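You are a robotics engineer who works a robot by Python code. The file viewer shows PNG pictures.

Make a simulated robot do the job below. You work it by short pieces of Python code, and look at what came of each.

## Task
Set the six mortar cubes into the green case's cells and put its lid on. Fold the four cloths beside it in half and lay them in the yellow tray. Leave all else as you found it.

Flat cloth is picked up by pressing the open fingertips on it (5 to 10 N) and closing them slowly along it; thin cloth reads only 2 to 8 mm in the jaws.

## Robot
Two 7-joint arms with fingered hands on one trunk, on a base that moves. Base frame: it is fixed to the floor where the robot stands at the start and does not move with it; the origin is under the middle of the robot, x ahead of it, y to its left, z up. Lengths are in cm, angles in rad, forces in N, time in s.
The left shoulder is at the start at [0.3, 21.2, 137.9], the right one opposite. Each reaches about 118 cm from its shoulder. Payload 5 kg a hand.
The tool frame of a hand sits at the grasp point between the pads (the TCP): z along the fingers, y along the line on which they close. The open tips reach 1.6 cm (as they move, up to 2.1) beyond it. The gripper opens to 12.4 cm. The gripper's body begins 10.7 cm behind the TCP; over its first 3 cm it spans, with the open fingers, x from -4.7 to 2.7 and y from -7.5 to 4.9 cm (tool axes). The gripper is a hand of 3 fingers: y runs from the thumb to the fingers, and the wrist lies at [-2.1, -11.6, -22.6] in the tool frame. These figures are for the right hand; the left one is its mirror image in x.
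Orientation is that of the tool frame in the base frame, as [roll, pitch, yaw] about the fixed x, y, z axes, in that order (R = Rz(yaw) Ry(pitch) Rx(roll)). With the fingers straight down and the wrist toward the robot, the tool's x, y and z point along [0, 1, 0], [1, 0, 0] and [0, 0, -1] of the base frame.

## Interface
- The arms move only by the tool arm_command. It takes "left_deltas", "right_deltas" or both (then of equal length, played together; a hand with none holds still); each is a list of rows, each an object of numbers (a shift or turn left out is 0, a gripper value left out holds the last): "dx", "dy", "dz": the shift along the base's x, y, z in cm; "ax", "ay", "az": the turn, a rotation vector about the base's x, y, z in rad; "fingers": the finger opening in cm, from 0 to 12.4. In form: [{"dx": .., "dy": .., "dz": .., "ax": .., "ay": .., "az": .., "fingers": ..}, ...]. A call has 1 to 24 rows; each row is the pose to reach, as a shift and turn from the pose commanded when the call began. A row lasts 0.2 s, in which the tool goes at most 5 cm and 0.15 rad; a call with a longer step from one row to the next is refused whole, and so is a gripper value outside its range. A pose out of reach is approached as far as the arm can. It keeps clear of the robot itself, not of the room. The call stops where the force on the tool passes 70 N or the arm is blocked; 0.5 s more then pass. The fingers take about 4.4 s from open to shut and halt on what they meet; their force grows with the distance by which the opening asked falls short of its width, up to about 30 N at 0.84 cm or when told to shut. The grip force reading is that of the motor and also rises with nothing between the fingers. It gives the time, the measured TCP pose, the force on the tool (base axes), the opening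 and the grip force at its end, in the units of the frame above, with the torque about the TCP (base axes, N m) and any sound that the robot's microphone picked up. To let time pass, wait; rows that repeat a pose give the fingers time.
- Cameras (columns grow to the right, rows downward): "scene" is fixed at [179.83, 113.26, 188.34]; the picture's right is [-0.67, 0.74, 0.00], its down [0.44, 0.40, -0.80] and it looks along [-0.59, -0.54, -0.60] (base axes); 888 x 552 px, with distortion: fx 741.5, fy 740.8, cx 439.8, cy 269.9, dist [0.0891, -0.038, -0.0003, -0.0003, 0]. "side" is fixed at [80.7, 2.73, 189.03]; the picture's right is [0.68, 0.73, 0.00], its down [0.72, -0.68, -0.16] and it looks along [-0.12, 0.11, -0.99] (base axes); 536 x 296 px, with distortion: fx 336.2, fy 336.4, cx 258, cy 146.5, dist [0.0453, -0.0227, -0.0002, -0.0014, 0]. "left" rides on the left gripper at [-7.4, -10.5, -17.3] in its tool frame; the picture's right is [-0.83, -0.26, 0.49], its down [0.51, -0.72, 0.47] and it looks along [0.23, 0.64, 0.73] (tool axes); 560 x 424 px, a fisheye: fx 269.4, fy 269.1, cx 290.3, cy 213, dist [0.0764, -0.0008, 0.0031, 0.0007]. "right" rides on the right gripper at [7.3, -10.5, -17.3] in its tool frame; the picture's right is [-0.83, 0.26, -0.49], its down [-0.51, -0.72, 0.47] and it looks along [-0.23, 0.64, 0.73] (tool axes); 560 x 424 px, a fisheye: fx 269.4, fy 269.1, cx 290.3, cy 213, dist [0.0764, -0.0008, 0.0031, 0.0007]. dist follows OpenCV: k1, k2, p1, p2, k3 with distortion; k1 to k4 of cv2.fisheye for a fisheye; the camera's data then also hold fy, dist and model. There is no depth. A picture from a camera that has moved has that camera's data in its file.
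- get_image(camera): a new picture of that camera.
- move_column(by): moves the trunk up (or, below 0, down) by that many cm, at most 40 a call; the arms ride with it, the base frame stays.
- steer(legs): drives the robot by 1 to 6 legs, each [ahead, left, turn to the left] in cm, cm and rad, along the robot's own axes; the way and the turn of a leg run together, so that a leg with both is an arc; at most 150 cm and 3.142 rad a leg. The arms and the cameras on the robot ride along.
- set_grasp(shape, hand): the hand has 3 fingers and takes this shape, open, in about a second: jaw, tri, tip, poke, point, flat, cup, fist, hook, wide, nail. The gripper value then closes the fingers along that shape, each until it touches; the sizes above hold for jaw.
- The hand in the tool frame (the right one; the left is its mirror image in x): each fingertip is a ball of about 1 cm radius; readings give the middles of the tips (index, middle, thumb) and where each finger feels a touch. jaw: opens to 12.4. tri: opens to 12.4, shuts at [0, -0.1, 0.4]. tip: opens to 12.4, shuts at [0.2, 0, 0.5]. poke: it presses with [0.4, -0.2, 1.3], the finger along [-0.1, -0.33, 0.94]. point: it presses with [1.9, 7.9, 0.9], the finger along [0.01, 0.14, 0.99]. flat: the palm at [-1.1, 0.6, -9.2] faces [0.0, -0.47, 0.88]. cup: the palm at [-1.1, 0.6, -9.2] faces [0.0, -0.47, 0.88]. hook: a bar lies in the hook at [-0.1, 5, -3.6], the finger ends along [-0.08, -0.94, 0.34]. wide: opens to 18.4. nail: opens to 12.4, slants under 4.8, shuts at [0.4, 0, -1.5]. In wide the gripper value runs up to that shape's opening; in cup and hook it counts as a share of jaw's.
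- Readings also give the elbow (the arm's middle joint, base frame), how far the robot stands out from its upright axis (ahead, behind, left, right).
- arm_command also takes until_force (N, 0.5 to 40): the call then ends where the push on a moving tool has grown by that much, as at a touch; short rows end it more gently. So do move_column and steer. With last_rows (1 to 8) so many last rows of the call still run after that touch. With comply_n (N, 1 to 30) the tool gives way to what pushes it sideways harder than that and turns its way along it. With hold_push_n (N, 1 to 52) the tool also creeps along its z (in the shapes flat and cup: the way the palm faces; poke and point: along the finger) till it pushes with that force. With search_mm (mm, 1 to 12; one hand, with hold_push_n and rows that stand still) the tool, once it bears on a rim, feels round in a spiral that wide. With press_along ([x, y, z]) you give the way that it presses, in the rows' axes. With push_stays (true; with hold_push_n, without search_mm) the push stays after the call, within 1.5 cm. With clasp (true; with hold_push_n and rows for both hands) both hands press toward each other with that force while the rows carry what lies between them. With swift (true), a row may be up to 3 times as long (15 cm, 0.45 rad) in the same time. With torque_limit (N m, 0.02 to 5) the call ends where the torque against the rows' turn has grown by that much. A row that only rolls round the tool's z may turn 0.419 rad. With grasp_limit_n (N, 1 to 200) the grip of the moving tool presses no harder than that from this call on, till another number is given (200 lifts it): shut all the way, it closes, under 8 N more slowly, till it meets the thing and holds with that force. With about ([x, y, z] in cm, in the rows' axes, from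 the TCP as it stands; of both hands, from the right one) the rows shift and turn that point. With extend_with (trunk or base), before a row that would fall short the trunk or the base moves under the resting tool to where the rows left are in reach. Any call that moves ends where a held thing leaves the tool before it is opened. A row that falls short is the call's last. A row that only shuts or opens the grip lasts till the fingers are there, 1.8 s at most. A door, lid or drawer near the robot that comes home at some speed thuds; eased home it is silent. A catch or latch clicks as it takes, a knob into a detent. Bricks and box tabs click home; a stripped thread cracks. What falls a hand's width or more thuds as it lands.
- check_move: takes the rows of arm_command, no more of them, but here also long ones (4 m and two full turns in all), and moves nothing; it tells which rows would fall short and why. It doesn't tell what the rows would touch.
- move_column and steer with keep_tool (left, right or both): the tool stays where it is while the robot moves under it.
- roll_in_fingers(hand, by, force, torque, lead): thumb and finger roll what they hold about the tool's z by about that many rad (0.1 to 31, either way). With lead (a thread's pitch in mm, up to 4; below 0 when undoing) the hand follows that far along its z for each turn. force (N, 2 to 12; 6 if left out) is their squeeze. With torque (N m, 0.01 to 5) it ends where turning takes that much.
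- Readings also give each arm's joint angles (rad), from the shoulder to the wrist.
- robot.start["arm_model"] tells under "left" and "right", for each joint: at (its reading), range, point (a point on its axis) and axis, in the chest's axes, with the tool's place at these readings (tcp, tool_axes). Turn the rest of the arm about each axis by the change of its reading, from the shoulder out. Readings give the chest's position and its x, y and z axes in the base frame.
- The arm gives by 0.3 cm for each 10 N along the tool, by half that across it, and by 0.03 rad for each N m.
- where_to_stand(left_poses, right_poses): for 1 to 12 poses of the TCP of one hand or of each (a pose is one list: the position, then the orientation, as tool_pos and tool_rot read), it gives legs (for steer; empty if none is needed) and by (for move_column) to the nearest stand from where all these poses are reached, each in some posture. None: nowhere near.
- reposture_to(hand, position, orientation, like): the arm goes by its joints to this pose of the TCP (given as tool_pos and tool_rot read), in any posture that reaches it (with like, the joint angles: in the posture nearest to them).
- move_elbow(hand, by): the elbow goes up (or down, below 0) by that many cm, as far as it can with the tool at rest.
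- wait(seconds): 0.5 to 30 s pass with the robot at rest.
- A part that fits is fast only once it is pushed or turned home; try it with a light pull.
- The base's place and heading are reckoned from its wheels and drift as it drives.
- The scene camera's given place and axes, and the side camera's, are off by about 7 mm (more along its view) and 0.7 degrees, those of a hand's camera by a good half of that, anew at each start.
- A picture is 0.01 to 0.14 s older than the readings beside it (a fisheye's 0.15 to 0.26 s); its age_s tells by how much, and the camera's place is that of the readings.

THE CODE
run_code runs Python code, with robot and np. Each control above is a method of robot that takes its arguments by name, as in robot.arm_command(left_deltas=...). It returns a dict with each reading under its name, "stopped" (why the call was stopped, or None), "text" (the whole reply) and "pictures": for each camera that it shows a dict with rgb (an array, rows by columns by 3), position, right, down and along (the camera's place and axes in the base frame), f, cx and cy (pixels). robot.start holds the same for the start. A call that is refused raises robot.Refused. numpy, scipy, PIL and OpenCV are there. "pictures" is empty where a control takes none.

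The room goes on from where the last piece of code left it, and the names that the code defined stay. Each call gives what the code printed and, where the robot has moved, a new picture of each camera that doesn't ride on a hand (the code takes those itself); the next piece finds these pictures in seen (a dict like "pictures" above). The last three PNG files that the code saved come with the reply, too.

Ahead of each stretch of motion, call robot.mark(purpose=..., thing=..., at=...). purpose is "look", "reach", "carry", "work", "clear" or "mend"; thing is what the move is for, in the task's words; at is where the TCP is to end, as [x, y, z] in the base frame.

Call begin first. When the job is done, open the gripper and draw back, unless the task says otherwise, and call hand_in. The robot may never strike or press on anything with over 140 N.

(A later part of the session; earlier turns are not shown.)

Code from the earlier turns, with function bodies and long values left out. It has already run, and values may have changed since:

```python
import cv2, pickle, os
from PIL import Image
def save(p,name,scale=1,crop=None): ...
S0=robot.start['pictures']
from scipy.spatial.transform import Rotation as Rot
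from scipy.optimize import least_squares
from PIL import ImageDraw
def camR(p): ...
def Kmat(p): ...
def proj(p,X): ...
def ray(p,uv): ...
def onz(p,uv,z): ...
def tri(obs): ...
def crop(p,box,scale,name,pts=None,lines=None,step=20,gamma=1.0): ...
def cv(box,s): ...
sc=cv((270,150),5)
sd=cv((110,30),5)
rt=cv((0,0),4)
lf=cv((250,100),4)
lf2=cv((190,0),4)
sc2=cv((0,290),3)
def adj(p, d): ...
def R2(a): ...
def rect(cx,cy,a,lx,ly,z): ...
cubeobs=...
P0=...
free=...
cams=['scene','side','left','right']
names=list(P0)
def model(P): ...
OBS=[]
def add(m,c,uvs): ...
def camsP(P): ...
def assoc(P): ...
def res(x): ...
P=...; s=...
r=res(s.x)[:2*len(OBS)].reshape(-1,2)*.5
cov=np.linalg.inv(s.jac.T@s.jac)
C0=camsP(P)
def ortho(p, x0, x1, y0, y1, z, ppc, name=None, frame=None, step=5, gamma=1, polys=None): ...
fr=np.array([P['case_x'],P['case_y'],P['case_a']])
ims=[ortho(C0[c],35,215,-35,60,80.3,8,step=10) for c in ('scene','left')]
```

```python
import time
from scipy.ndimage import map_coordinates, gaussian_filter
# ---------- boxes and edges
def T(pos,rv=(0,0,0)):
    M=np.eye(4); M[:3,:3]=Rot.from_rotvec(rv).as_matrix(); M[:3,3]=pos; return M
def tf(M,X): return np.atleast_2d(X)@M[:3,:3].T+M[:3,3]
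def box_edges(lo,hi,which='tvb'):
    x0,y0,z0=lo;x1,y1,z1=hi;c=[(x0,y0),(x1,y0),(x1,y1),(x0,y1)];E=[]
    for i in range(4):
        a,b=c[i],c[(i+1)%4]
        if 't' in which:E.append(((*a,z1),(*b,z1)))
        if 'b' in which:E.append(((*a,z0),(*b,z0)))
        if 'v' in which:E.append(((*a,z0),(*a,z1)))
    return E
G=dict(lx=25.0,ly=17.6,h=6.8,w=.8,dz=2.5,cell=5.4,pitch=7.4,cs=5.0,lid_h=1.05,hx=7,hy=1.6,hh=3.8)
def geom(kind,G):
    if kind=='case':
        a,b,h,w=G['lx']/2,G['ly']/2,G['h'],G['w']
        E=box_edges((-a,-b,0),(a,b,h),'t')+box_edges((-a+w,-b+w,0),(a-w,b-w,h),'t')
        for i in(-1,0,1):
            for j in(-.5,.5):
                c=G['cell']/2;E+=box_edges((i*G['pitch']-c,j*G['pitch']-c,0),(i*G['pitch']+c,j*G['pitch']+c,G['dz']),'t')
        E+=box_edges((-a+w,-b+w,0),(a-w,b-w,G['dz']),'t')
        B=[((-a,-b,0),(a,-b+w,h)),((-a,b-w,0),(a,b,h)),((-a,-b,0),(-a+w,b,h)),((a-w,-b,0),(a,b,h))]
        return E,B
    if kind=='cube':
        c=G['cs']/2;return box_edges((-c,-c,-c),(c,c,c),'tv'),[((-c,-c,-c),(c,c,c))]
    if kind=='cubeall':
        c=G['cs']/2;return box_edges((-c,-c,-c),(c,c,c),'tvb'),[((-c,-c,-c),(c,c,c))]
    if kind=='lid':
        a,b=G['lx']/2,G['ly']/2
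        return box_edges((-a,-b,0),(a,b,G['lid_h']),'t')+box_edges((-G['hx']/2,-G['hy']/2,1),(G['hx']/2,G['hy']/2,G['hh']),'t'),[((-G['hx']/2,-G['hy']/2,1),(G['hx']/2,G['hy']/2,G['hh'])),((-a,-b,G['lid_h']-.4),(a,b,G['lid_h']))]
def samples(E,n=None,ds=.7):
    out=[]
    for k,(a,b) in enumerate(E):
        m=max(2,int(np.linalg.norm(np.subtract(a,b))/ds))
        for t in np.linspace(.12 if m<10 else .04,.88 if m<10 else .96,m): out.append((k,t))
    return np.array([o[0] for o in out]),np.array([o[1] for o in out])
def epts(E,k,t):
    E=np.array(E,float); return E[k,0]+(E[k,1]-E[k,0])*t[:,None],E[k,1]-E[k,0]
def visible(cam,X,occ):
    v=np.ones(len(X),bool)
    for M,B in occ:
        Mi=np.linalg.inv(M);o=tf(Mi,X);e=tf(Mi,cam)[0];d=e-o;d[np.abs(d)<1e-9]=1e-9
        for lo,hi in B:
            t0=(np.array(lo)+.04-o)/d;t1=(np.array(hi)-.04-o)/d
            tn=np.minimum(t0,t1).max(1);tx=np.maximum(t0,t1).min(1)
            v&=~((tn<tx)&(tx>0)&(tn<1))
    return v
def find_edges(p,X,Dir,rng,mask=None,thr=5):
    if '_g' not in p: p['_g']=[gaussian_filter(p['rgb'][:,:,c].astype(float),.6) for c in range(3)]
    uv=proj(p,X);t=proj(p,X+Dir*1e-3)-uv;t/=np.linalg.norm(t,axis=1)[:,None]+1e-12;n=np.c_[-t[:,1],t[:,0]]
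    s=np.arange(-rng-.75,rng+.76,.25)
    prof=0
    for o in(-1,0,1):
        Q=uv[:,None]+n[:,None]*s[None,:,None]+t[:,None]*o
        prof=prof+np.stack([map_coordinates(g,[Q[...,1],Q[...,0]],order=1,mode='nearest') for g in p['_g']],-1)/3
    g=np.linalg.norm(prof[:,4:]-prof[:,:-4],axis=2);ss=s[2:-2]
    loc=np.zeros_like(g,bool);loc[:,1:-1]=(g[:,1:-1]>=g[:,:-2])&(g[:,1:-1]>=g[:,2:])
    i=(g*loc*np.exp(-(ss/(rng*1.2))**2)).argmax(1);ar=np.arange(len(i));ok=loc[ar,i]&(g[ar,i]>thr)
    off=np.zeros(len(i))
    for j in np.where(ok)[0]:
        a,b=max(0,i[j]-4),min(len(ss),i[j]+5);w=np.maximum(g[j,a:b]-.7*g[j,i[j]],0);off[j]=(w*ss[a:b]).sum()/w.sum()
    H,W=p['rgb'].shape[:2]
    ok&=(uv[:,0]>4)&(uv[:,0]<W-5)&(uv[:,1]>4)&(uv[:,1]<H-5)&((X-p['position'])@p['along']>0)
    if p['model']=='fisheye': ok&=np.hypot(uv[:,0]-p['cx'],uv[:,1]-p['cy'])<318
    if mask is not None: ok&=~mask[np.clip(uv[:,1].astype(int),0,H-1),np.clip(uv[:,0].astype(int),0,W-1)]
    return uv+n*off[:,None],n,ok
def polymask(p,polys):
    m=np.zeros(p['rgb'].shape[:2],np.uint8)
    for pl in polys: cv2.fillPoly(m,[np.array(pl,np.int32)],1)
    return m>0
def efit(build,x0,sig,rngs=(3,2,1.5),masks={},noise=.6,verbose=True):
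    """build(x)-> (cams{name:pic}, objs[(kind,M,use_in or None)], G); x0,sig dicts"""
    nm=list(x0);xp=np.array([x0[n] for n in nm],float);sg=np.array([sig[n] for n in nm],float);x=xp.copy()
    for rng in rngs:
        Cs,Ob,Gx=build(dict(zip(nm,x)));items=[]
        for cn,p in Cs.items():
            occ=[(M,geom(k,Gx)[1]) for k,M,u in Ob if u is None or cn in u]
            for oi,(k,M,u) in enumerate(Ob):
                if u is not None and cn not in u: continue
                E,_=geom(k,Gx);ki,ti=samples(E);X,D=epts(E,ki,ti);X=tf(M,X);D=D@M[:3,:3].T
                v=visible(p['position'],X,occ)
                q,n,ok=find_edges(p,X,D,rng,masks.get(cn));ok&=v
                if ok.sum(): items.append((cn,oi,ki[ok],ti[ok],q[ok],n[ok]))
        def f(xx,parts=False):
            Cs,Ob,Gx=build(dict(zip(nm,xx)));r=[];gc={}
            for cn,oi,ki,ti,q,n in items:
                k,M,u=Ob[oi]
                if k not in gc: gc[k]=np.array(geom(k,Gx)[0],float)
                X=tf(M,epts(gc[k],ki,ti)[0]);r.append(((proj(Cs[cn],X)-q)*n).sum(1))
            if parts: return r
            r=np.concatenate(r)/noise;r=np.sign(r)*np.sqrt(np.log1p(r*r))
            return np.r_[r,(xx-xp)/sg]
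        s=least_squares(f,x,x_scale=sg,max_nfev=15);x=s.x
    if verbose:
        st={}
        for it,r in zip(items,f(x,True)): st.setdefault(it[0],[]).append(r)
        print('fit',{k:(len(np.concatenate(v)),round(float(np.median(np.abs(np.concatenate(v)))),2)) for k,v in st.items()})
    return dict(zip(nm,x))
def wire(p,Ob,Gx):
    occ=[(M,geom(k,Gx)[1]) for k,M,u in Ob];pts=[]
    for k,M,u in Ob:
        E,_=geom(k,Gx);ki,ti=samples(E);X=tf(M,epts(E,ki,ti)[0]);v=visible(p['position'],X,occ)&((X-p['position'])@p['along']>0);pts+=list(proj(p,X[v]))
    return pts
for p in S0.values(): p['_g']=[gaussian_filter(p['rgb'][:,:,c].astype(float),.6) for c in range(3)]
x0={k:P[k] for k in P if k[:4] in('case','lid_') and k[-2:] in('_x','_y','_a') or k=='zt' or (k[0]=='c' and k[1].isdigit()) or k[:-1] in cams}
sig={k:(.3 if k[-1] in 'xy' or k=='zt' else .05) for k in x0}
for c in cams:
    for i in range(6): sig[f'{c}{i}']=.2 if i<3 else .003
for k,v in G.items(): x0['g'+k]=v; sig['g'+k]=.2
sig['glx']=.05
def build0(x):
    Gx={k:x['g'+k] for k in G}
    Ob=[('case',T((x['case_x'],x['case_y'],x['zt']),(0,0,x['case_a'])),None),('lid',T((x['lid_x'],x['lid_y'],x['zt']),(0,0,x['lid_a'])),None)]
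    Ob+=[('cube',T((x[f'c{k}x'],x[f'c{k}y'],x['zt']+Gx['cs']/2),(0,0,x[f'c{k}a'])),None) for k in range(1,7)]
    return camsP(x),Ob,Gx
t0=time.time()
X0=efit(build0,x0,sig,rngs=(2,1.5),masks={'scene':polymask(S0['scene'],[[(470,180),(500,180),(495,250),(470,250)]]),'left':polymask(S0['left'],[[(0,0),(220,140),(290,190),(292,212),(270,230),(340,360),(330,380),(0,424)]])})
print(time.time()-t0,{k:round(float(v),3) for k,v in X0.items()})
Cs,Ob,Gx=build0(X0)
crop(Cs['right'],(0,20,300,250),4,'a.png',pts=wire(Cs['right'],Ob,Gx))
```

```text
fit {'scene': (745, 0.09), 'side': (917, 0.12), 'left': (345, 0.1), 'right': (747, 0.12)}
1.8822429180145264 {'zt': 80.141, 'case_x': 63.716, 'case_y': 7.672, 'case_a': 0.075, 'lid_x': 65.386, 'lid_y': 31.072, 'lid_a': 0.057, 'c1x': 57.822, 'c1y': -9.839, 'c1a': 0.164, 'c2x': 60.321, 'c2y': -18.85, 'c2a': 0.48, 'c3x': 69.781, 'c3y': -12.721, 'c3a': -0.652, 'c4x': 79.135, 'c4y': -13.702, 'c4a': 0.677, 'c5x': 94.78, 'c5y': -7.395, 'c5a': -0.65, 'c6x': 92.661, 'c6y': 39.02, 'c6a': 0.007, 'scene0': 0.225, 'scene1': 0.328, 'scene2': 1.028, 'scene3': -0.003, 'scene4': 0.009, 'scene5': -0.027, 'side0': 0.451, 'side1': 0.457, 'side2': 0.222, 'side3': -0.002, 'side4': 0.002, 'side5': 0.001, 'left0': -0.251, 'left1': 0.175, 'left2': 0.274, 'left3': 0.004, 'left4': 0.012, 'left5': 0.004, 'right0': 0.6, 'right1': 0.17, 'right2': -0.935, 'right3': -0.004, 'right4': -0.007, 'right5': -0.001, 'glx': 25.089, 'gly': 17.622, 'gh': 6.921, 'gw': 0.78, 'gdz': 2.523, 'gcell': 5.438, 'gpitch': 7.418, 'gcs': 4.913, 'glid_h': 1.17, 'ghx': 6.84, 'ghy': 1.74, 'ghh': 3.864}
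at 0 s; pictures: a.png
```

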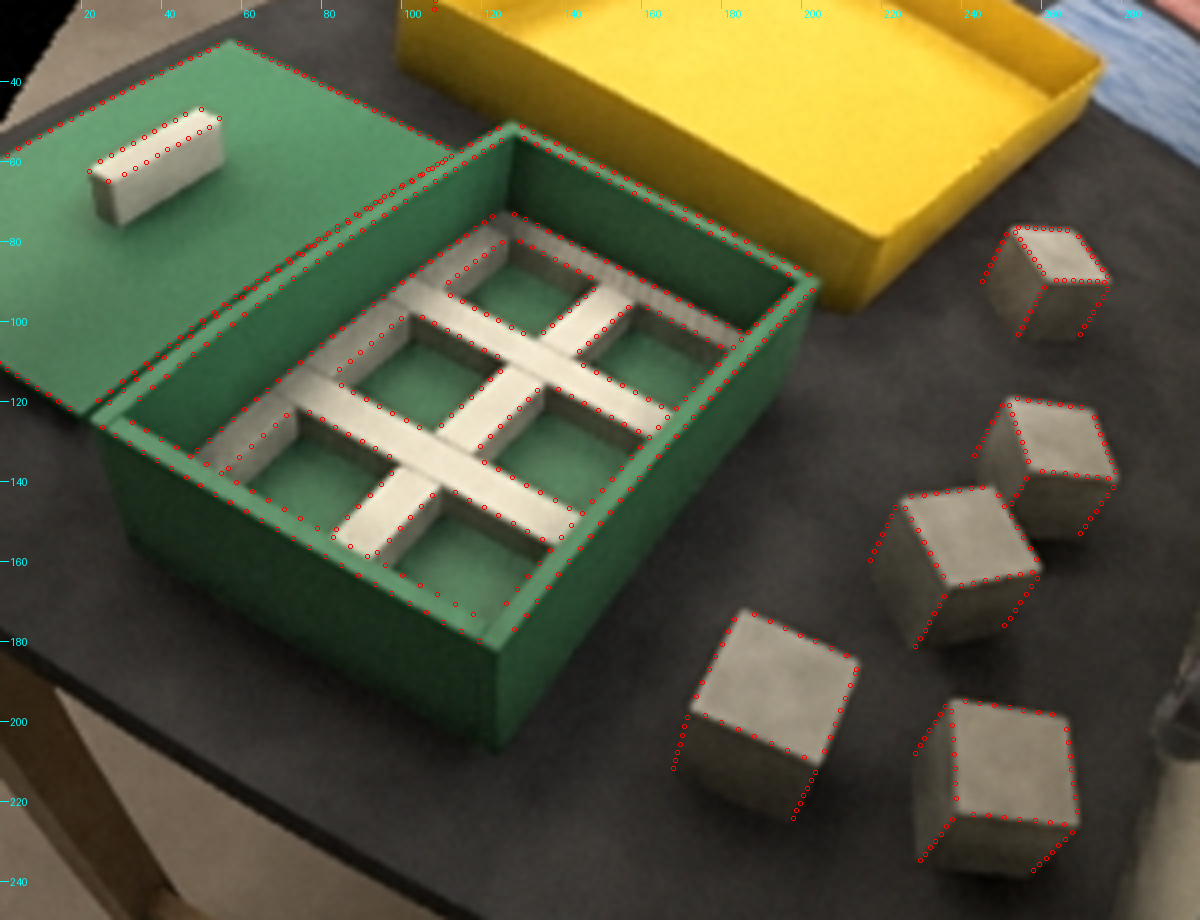

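```python
G=Gx; W0=dict(X0); CF={c:Cs[c] for c in('scene','side')}
from scipy.spatial.transform import Slerp
ST=robot.start
def Rdown(yaw): return Rot.from_euler('xyz',[np.pi,0,np.pi/2+yaw])
def pose(h,s=None):
    s=s or ST; return np.array(s[h+'_tool_pos'],float),Rot.from_euler('xyz',s[h+'_tool_rot'])
def poseM(h,s=None):
    p,r=pose(h,s); return T(p,r.as_rotvec())
def brief(r,hs=('left','right')):
    print('t',r['t'],'stopped',r['stopped'],'base',r.get('robot x, y, heading'))
    for h in hs:
        print(' ',h,r[h+'_tool_pos'],r[h+'_tool_rot'],'F',r[h+'_contact_force'],'M',r[h+'_moment'],'w',r[h+'_width'],'ff',r[h+'_finger_force'],'elb',r[h+'_elbow'],'q',r[h+'_joint angles'])
    known=set(robot.start.keys())
    ex={k:v for k,v in r.items() if k not in known}
    if ex: print('  extra',ex)
def upd(r,hs=('left','right')):
    global ST; ST=r; brief(r,hs); return r
def path(h,wps,n=None,step=4.0,astep=.125,blend=3.0,ease=True,start=None):
    """wps: list of (pos,Rot or None,fingers or None); rounded corners; returns list of (pos,Rot,fing)"""
    p0,r0=pose(h) if start is None else start[:2]
    Ps=[p0];Rs=[r0];Fs=[ST[h+'_width'] if start is None else start[2]];anyf=False
    for w in wps:
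        Ps.append(np.array(w[0],float));Rs.append(w[1] if len(w)>1 and w[1] is not None else Rs[-1])
        f=w[2] if len(w)>2 else None; anyf|=f is not None; Fs.append(Fs[-1] if f is None else f)
    Ps=np.array(Ps);rv=np.array([(r*r0.inv()).as_rotvec() for r in Rs])
    L=[max(np.linalg.norm(Ps[i+1]-Ps[i])/step,(Rs[i+1]*Rs[i].inv()).magnitude()/astep,abs(Fs[i+1]-Fs[i])/.6,1e-3) for i in range(len(Ps)-1)]
    S=np.r_[0,np.cumsum(L)];V=np.c_[Ps,rv,Fs]
    if n is None: n=max(1,int(np.ceil(S[-1]+(1.5 if ease and S[-1]>1 else 0))))
    if ease and n>3:
        v=np.ones(n);v[0]=.5;v[-1]=.3;v[-2]=.7;u=np.cumsum(v)/v.sum()*S[-1]
    else: u=np.arange(1,n+1)/n*S[-1]
    out=[]
    for s in u:
        b=min(blend/step,s,S[-1]-s);ss=s+np.linspace(-b,b,15)
        x=np.array([np.interp(ss,S,V[:,k]).mean() for k in range(7)])
        out.append((x[:3],Rot.from_rotvec(x[3:6])*r0,x[6] if anyf else None))
    return out
def rows(h,pl):
    p0,r0=pose(h);R=[]
    for p,r,f in pl:
        d=p-p0;a=(r*r0.inv()).as_rotvec()
        row=dict(dx=d[0],dy=d[1],dz=d[2],ax=a[0],ay=a[1],az=a[2])
        if f is not None: row['fingers']=min(12.4,max(0,f))
        R.append({k:round(float(v),4) for k,v in row.items()})
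    return R
def play(pls,**kw):
    n=max(len(v) for v in pls.values());pls={h:v+[v[-1]]*(n-len(v)) for h,v in pls.items()}
    k=int(np.ceil(n/24));m=int(np.ceil(n/k))
    for i in range(0,n,m):
        r=robot.arm_command(**{h+'_deltas':rows(h,v[i:i+m]) for h,v in pls.items()},**kw);upd(r,tuple(pls))
        if r['stopped']: break
    return r
def go(h,wps,n=None,step=4.0,blend=3.0,**kw): return play({h:path(h,wps,n=n,step=step,blend=blend)},**kw)
def pic(c):
    p=robot.get_image(camera=c)['pictures'][c];p['_g']=[gaussian_filter(p['rgb'][:,:,k].astype(float),.6) for k in range(3)];return p
def fixed(c):
    p=pic(c);q=dict(CF[c]);q['rgb']=p['rgb'];q['_g']=p['_g'];return q
robot.mark(purpose='reach',thing='mortar cubes',at=[56.4,5.6,99.7])
r=upd(robot.steer(legs=[[10,27,0]]))
print(r['text'])
```

```text
t 3.1 stopped None base [9.49, 26.55, 0.003]
  left [82.07, 61.47, 101.33] [3.138, -0.002, 1.571] F [-0.2, -0.2, 0.0] M [0.03, -0.03, -0.01] w 12.35 ff 0.0 elb [32.81, 68.01, 100.9] q [0.586, 0.443, -0.054, 1.763, 0.422, -1.543, 0.131]
  right [55.94, 4.94, 99.67] [3.136, 0.002, 1.569] F [0.2, 0.3, 0.0] M [-0.05, 0.03, -0.03] w 12.37 ff 0.1 elb [14.2, 9.29, 90.29] q [0.133, -0.093, 0.112, 2.456, -0.01, -1.815, -0.148]
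t: 3.1
left_tool_pos: [82.07, 61.47, 101.33]
left_tool_rot: [3.138, -0.002, 1.571]
left_contact_force: [-0.2, -0.2, 0.0]
left_moment: [0.03, -0.03, -0.01]
left_width: 12.35
left_finger_force: 0.0
left_shape: jaw
left_fingertips: [[-0.87, 7.08, 0.43], [1.62, 7.12, 0.44], [-0.07, -7.2, 0.17]]
left_joint angles: [0.586, 0.443, -0.054, 1.763, 0.422, -1.543, 0.131]
left_elbow: [32.81, 68.01, 100.9]
right_tool_pos: [55.94, 4.94, 99.67]
right_tool_rot: [3.136, 0.002, 1.569]
right_contact_force: [0.2, 0.3, 0.0]
right_moment: [-0.05, 0.03, -0.03]
right_width: 12.37
right_finger_force: 0.1
right_shape: jaw
right_fingertips: [[0.93, 7.1, 0.38], [-1.6, 7.23, 0.46], [0.01, -7.19, 0.16]]
right_joint angles: [0.133, -0.093, 0.112, 2.456, -0.01, -1.815, -0.148]
right_elbow: [14.2, 9.29, 90.29]
trunk travel left (down, up): [-56.3, 0.0]
robot x, y, heading: [9.49, 26.55, 0.003]
stands out: [82.0, 26.0, 49.0, 30.0]
chest position: [7.92, 26.4, 138.14]
chest axes: [[0.9931, -0.0018, -0.1169], [0.0018, 1.0, 0.0007], [0.1169, -0.0009, 0.9931]]
at 3 s; pictures: scene, side
```

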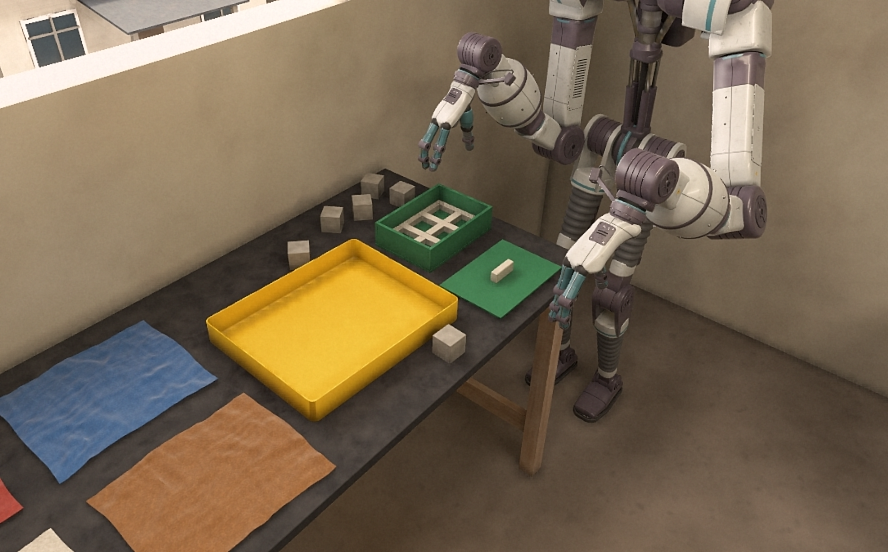

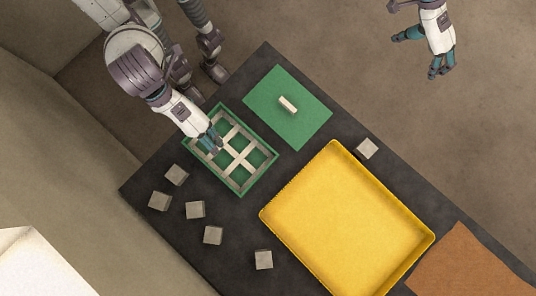

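```python
print(ST['t'])
OBJ={'case':('case',T((W0['case_x'],W0['case_y'],W0['zt']),(0,0,W0['case_a']))),'lid':('lid',T((W0['lid_x'],W0['lid_y'],W0['zt']),(0,0,W0['lid_a'])))}
for k in range(1,7): OBJ[f'c{k}']=('cube',T((W0[f'c{k}x'],W0[f'c{k}y'],W0['zt']+G['cs']/2),(0,0,W0[f'c{k}a'])))
ZT=W0['zt']
def obl(names=None): return [(k,M,None) for n,(k,M) in OBJ.items() if names is None or n in names]
pr=pic('right'); pl=pic('left')
qr=adj(pr,[W0[f'right{i}'] for i in range(6)]); ql=adj(pl,[W0[f'left{i}'] for i in range(6)])
crop(qr,(0,0,560,424),2.5,'a.png',pts=wire(qr,obl(),G))
crop(ql,(0,0,560,424),2.5,'b.png',pts=wire(ql,obl(),G))
```

```text
3.1
at 3 s; pictures: a.png, b.png
```

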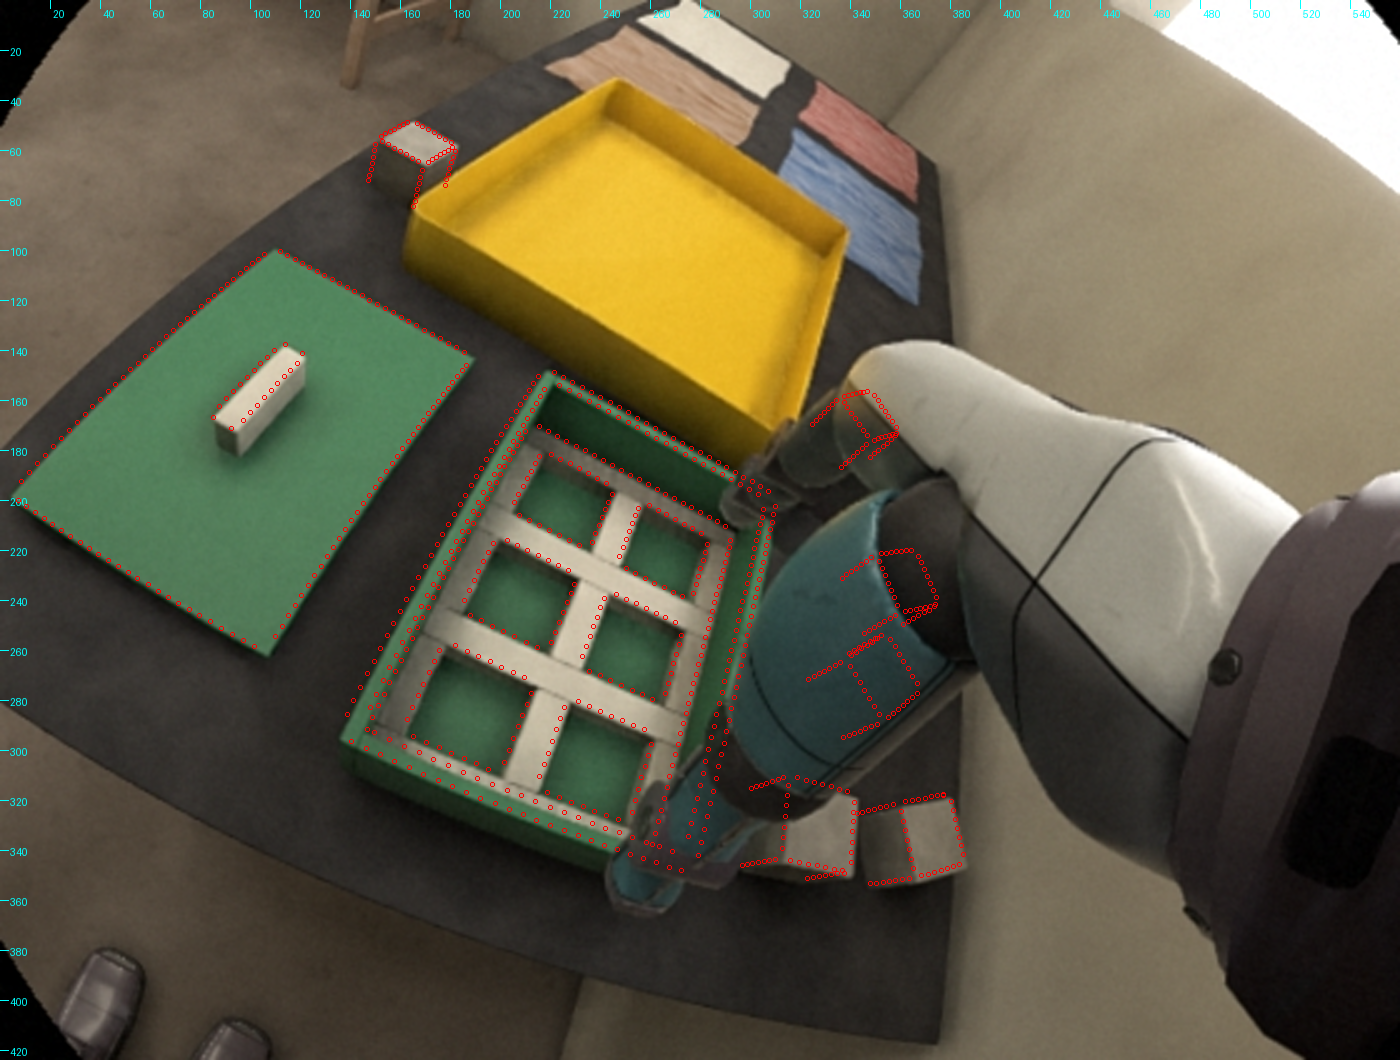

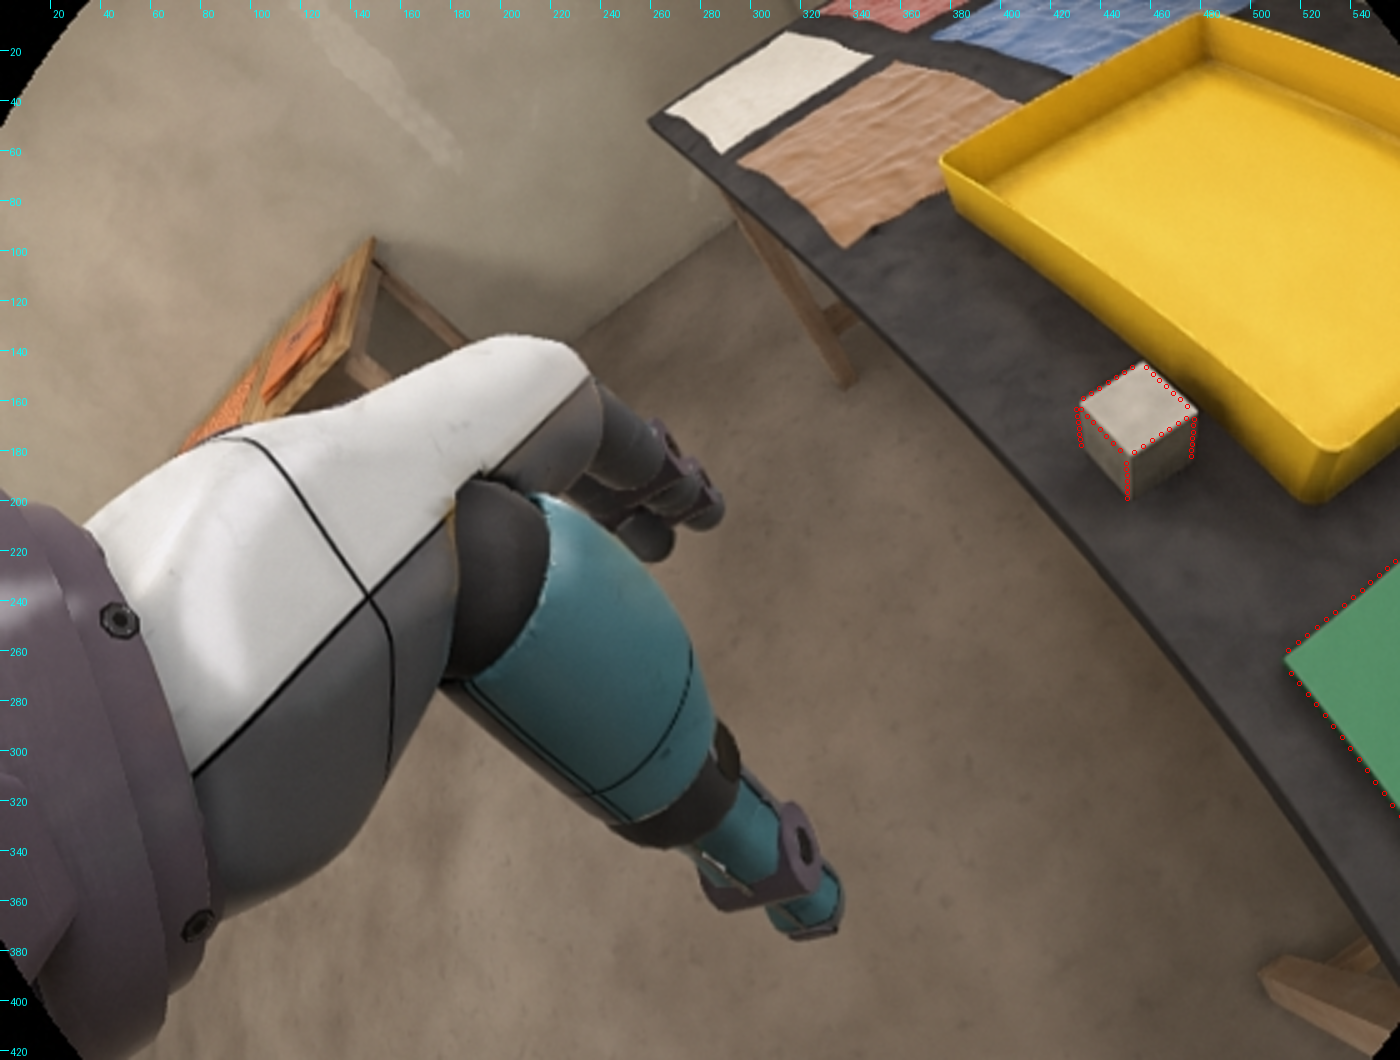

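```python
def tips(h,s=None):
    s=s or ST; return tf(poseM(h,s),np.array(s[h+'_fingertips']))
def ballpts(p,X,r=1.0,n=24):
    out=[]
    for x in np.atleast_2d(X):
        d=x-p['position'];d/=np.linalg.norm(d);a=np.cross(d,[0.01,0,1]);a/=np.linalg.norm(a);b=np.cross(d,a)
        th=np.linspace(0,2*np.pi,n,endpoint=False);out+=list(proj(p,x+r*(np.cos(th)[:,None]*a+np.sin(th)[:,None]*b)))
    return out
def around(p,X,hw,hh=None):
    c=proj(p,X).mean(0).astype(int);hh=hh or hw;H,W=p['rgb'].shape[:2]
    x0=int(np.clip(c[0]-hw,0,W-2*hw));y0=int(np.clip(c[1]-hh,0,H-2*hh));return (x0,y0,x0+2*hw,y0+2*hh)
def montage(files,name):
    ims=[np.array(Image.open(f)) for f in files];H=max(i.shape[0] for i in ims)
    Image.fromarray(np.hstack([np.pad(i,((0,H-i.shape[0]),(0,0),(0,0))) for i in ims])).save(name)
    for f in files:
        if f!=name: os.remove(f)
ps=fixed('scene');pd=fixed('side')
crop(ps,around(ps,tips('right'),40),8,'t1.png',pts=ballpts(ps,tips('right'),n=10),gamma=.7)
crop(ps,around(ps,tips('left'),40),8,'t2.png',pts=ballpts(ps,tips('left'),n=10),gamma=.7)
montage(['t1.png','t2.png'],'a.png')
crop(pr,(220,170,340,380),4,'t1.png',pts=ballpts(pr,tips('right')),gamma=.7)
crop(pl,(230,170,350,380),4,'t2.png',pts=ballpts(pl,tips('left')),gamma=.7)
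crop(S0['right'],(220,170,340,380),4,'t3.png',pts=ballpts(S0['right'],tips('right',robot.start)),gamma=.7)
montage(['t1.png','t3.png','t2.png'],'b.png')
```

```text
at 3 s; pictures: a.png, b.png
```

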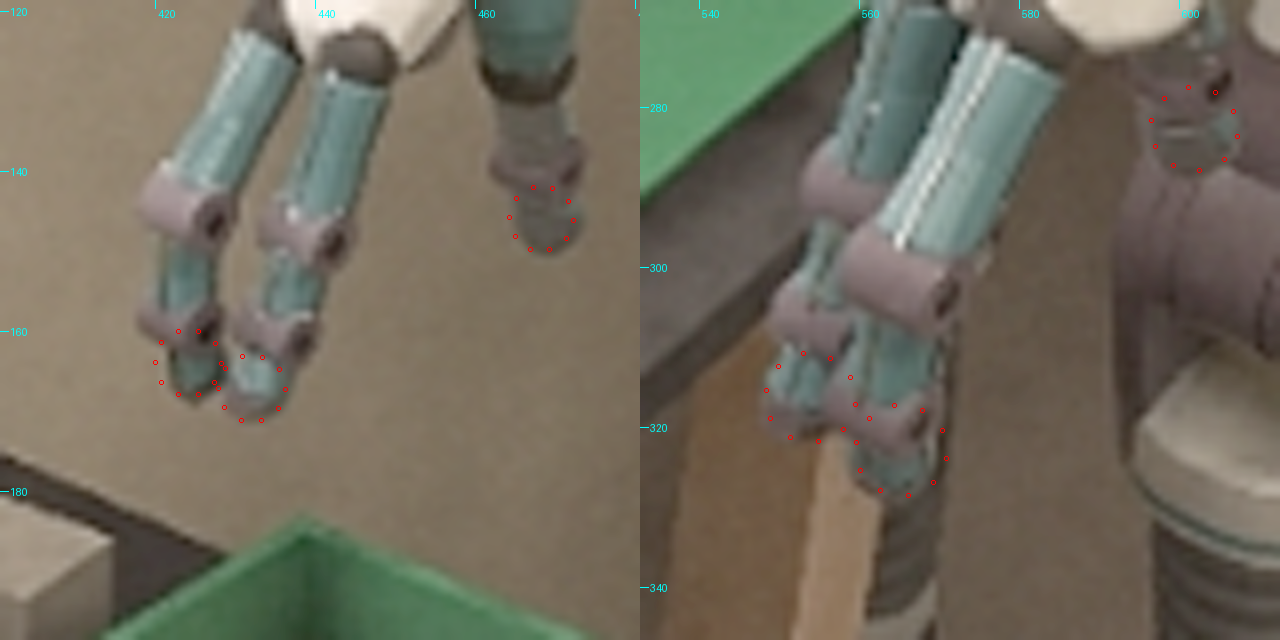

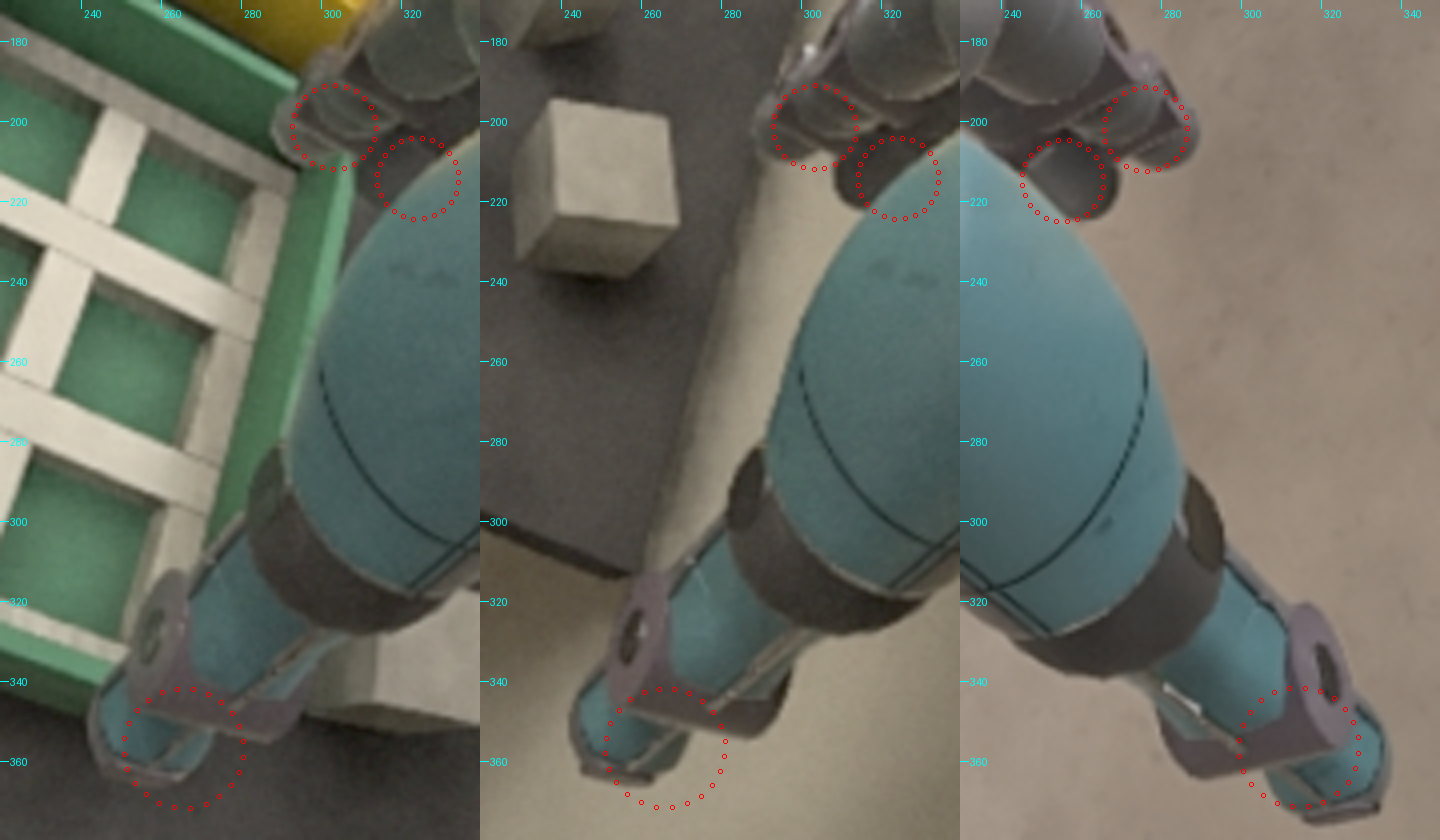

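```python
MOUNT={h:[W0[f'{h}{i}'] for i in range(6)] for h in('left','right')}
def hpic(h): return adj(pic(h),MOUNT[h])
def handmask(h,p):
    pl=[(560,150),(420,150),(380,130),(340,135),(280,185),(275,230),(235,300),(235,370),(300,365),(385,275),(410,330),(470,360),(490,424),(560,424)]
    if h=='left': pl=[(581-x,y) for x,y in pl]
    return polymask(p,[pl])
def yawof(M): return np.arctan2(M[1,0],M[0,0])
def grasp_pose(h,name,yaw,depth=.7,xoff=.3):
    M=OBJ[name][1];a=yawof(M);a=a+np.round((yaw-a)/(np.pi/2))*np.pi/2;R=Rdown(a)
    p=M[:3,3]+R.apply([xoff if h=='right' else -xoff,0,0]);p[2]=ZT+G['cs']-depth+.45
    return p,R
def locate(h,names=None,p=None,show=None,rngs=(5,3,2,1.5)):
    """shift/turn of the true tool against the told one, from the hand picture"""
    p=p or hpic(h);tp=pose(h)[0]
    def mv(x):
        D=Rot.from_rotvec([x['a'],x['b'],x['c']]);q=dict(p);q['position']=tp+D.apply(p['position']-tp)+[x['x'],x['y'],x['z']]
        for k in('right','down','along'): q[k]=D.apply(p[k])
        return q
    x=efit(lambda x:({h:mv(x)},obl(names),G),dict(x=0,y=0,z=0,a=0,b=0,c=0),dict(x=.4,y=.4,z=.4,a=.01,b=.01,c=.01),rngs=rngs,masks={h:handmask(h,p)})
    print('true-told',{k:round(float(v),3) for k,v in x.items()});q=mv(x)
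    if show: crop(q,(0,0,560,424),2,show,pts=wire(q,obl(names),G)+ballpts(q,tips(h)+[x['x'],x['y'],x['z']]))
    return np.array([x['x'],x['y'],x['z']]),np.array([x['a'],x['b'],x['c']]),q
locate('right',p=qr)
gp,gR=grasp_pose('right','c1',0)
robot.mark(purpose='reach',thing='mortar cube',at=gp.round(1).tolist())
go('right',[(gp+[0,2,9],gR,8.5),(gp+[0,0,3.5],gR,7.5)])
d,a,q=locate('right',show='a.png')
ps=fixed('scene');crop(ps,around(ps,tips('right'),45),8,'b.png',pts=ballpts(ps,tips('right'),n=10),gamma=.7)
print(ST['right_fingertips'])
```

```text
fit {'right': (561, 0.11)}
true-told {'x': 0.209, 'y': 0.206, 'z': -0.04, 'a': -0.001, 'b': 0.001, 'c': 0.002}
t 5.5 stopped None base [9.51, 26.59, 0.003]
  right [57.86, -9.49, 88.29] [-3.142, 0.0, 1.733] F [0.4, 0.1, -0.3] M [-0.02, 0.04, 0.0] w 8.74 ff 0.1 elb [7.09, -8.12, 91.89] q [-0.019, 0.262, 0.3, 2.168, 0.496, -1.463, -0.234]
  extra {"right joints allow a turn about the tool's z of": [0.698, -3.665]}
fit {'right': (604, 0.13)}
true-told {'x': 0.129, 'y': 0.257, 'z': 0.237, 'a': 0.002, 'b': -0.002, 'c': 0.003}
[[0.83, 4.62, 0.56], [-1.48, 4.64, 0.52], [-0.04, -5.95, 0.38]]
at 6 s; pictures: scene, side, a.png, b.png
```

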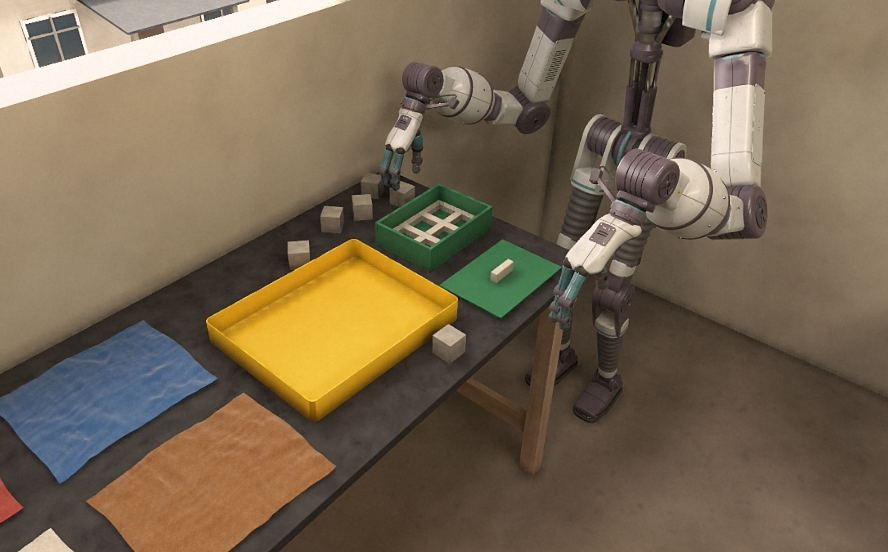

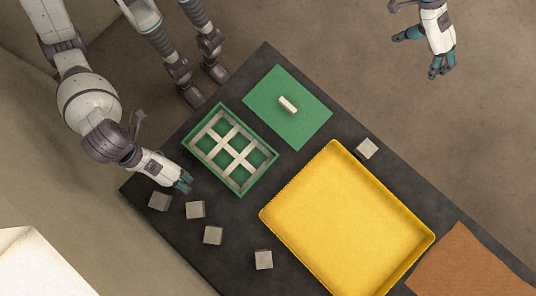

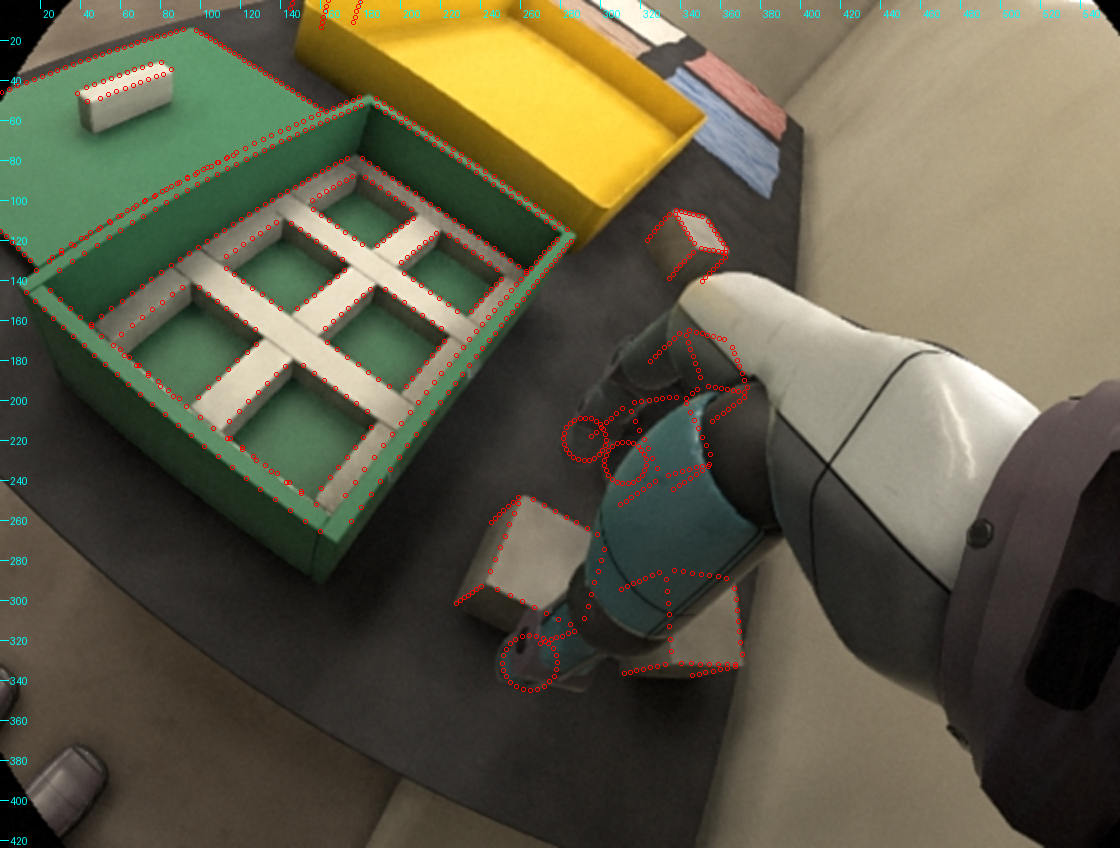

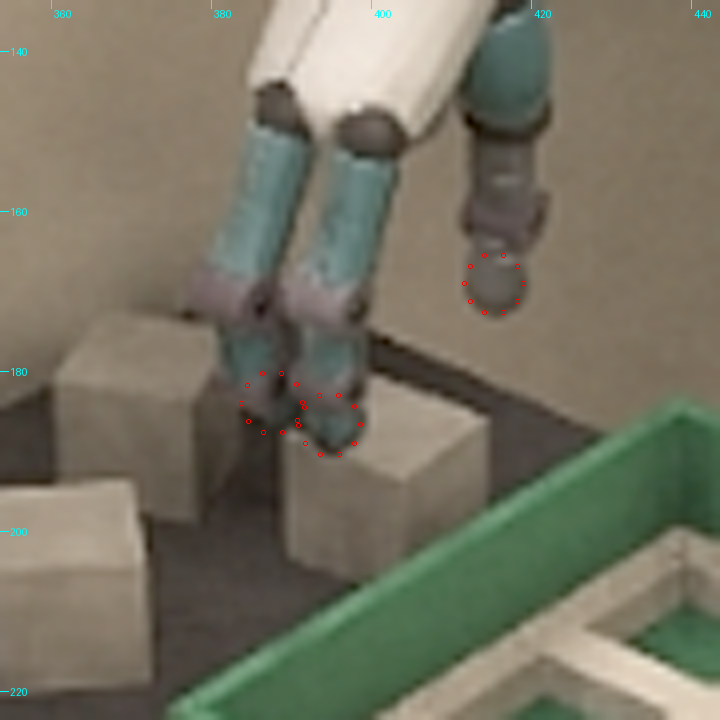

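```python
def now():
    global ST; ST=robot.get_image(camera='side'); return ST
now(); print(ST['t'],ST['right_width'],ST['right_fingertips'])
OFF={'right':np.array([.15,.22,.15]),'left':np.zeros(3)}
gp,gR=grasp_pose('right','c1',0,depth=.75); gp=gp-OFF['right']
pl_=path('right',[(gp,gR,6.4)],n=4)
r=play({'right':pl_+[(gp,gR,5.6),(gp,gR,3.5)]},grasp_limit_n=15)
print(r['text'])
q=hpic('right');crop(q,(180,150,420,380),4,'a.png',pts=ballpts(q,tips('right')),gamma=.7)
ps=fixed('scene');crop(ps,around(ps,tips('right'),45),8,'b.png',pts=ballpts(ps,tips('right'),n=10),gamma=.7)
```

```text
Traceback (most recent call last):
  File "code14", line 4, in <module>
    now(); print(ST['t'],ST['right_width'],ST['right_fingertips'])
                 ~~^^^^^
KeyError: 't'
at 6 s; pictures: none, as the robot has not moved
```

```python
print({k:v for k,v in ST.items() if k!='pictures'})
ST=dict(r); ST['right_tool_pos']=[57.86,-9.49,88.29]; ST['right_tool_rot']=[-3.142,0.0,1.733]; ST['right_width']=8.0
del now
OFF={'right':np.array([.15,.22,.15]),'left':np.zeros(3)}
gp,gR=grasp_pose('right','c1',0,depth=.75); gp=gp-OFF['right']
pl_=path('right',[(gp,gR,6.4)],n=4)
r=play({'right':pl_+[(gp,gR,5.6),(gp,gR,3.5)]},grasp_limit_n=15)
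print(gp); print(r['text'])
q=hpic('right');crop(q,(180,150,420,380),4,'a.png',pts=ballpts(q,tips('right')),gamma=.7)
ps=fixed('scene');crop(ps,around(ps,tips('right'),45),8,'b.png',pts=ballpts(ps,tips('right'),n=10),gamma=.7)
```

```text
{'stopped': None, 'text': 'taken', 'taken': ''}
t 8.9 stopped None base [9.51, 26.59, 0.003]
  right [57.57, -9.75, 84.61] [-3.14, 0.0, 1.733] F [0.9, 0.9, -0.2] M [-0.02, 0.05, 0.01] w 4.5 ff 15.0 elb [5.51, -7.09, 91.8] q [-0.052, 0.241, 0.298, 2.115, 0.487, -1.382, -0.274]
  extra {'left_mean force': [-0.42, -0.28, 0.03], 'right_mean force': [0.77, 0.28, 0.11], 'right_touch': [[0.83, 2.37, 0.54], [-1.54, 2.44, 0.51], [-0.02, -2.63, 0.29]], "right joints allow a turn about the tool's z of": [0.524, -3.665]}
[57.62 -9.76 84.6 ]
t: 8.9
left_tool_pos: [82.09, 61.58, 101.25]
left_tool_rot: [3.14, -0.002, 1.571]
left_contact_force: [-0.4, -0.5, 0.0]
left_mean force: [-0.42, -0.28, 0.03]
left_moment: [0.06, -0.07, 0.04]
left_width: 12.35
left_finger_force: 0.1
left_shape: jaw
left_fingertips: [[-0.87, 7.08, 0.43], [1.62, 7.12, 0.44], [-0.07, -7.2, 0.17]]
left_joint angles: [0.585, 0.443, -0.054, 1.761, 0.422, -1.543, 0.131]
left_elbow: [32.81, 68.01, 100.9]
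right_tool_pos: [57.57, -9.75, 84.61]
right_tool_rot: [-3.14, 0.0, 1.733]
right_contact_force: [0.9, 0.9, -0.2]
right_mean force: [0.77, 0.28, 0.11]
right_moment: [-0.02, 0.05, 0.01]
right_width: 4.5
right_finger_force: 15.0
right_shape: jaw
right_fingertips: [[0.77, 3.11, 0.49], [-1.55, 3.25, 0.51], [-0.04, -3.41, 0.39]]
right_touch: [[0.83, 2.37, 0.54], [-1.54, 2.44, 0.51], [-0.02, -2.63, 0.29]]
right_joint angles: [-0.052, 0.241, 0.298, 2.115, 0.487, -1.382, -0.274]
right_elbow: [5.51, -7.09, 91.8]
right joints allow a turn about the tool's z of: [0.524, -3.665]
trunk travel left (down, up): [-56.3, 0.0]
robot x, y, heading: [9.51, 26.59, 0.003]
stands out: [82.0, 26.0, 49.0, 48.0]
chest position: [7.95, 26.54, 138.16]
chest axes: [[0.9933, -0.0018, -0.1159], [0.0018, 1.0, 0.0], [0.1159, -0.0002, 0.9933]]
at 9 s; pictures: scene, side, a.png, b.png
```

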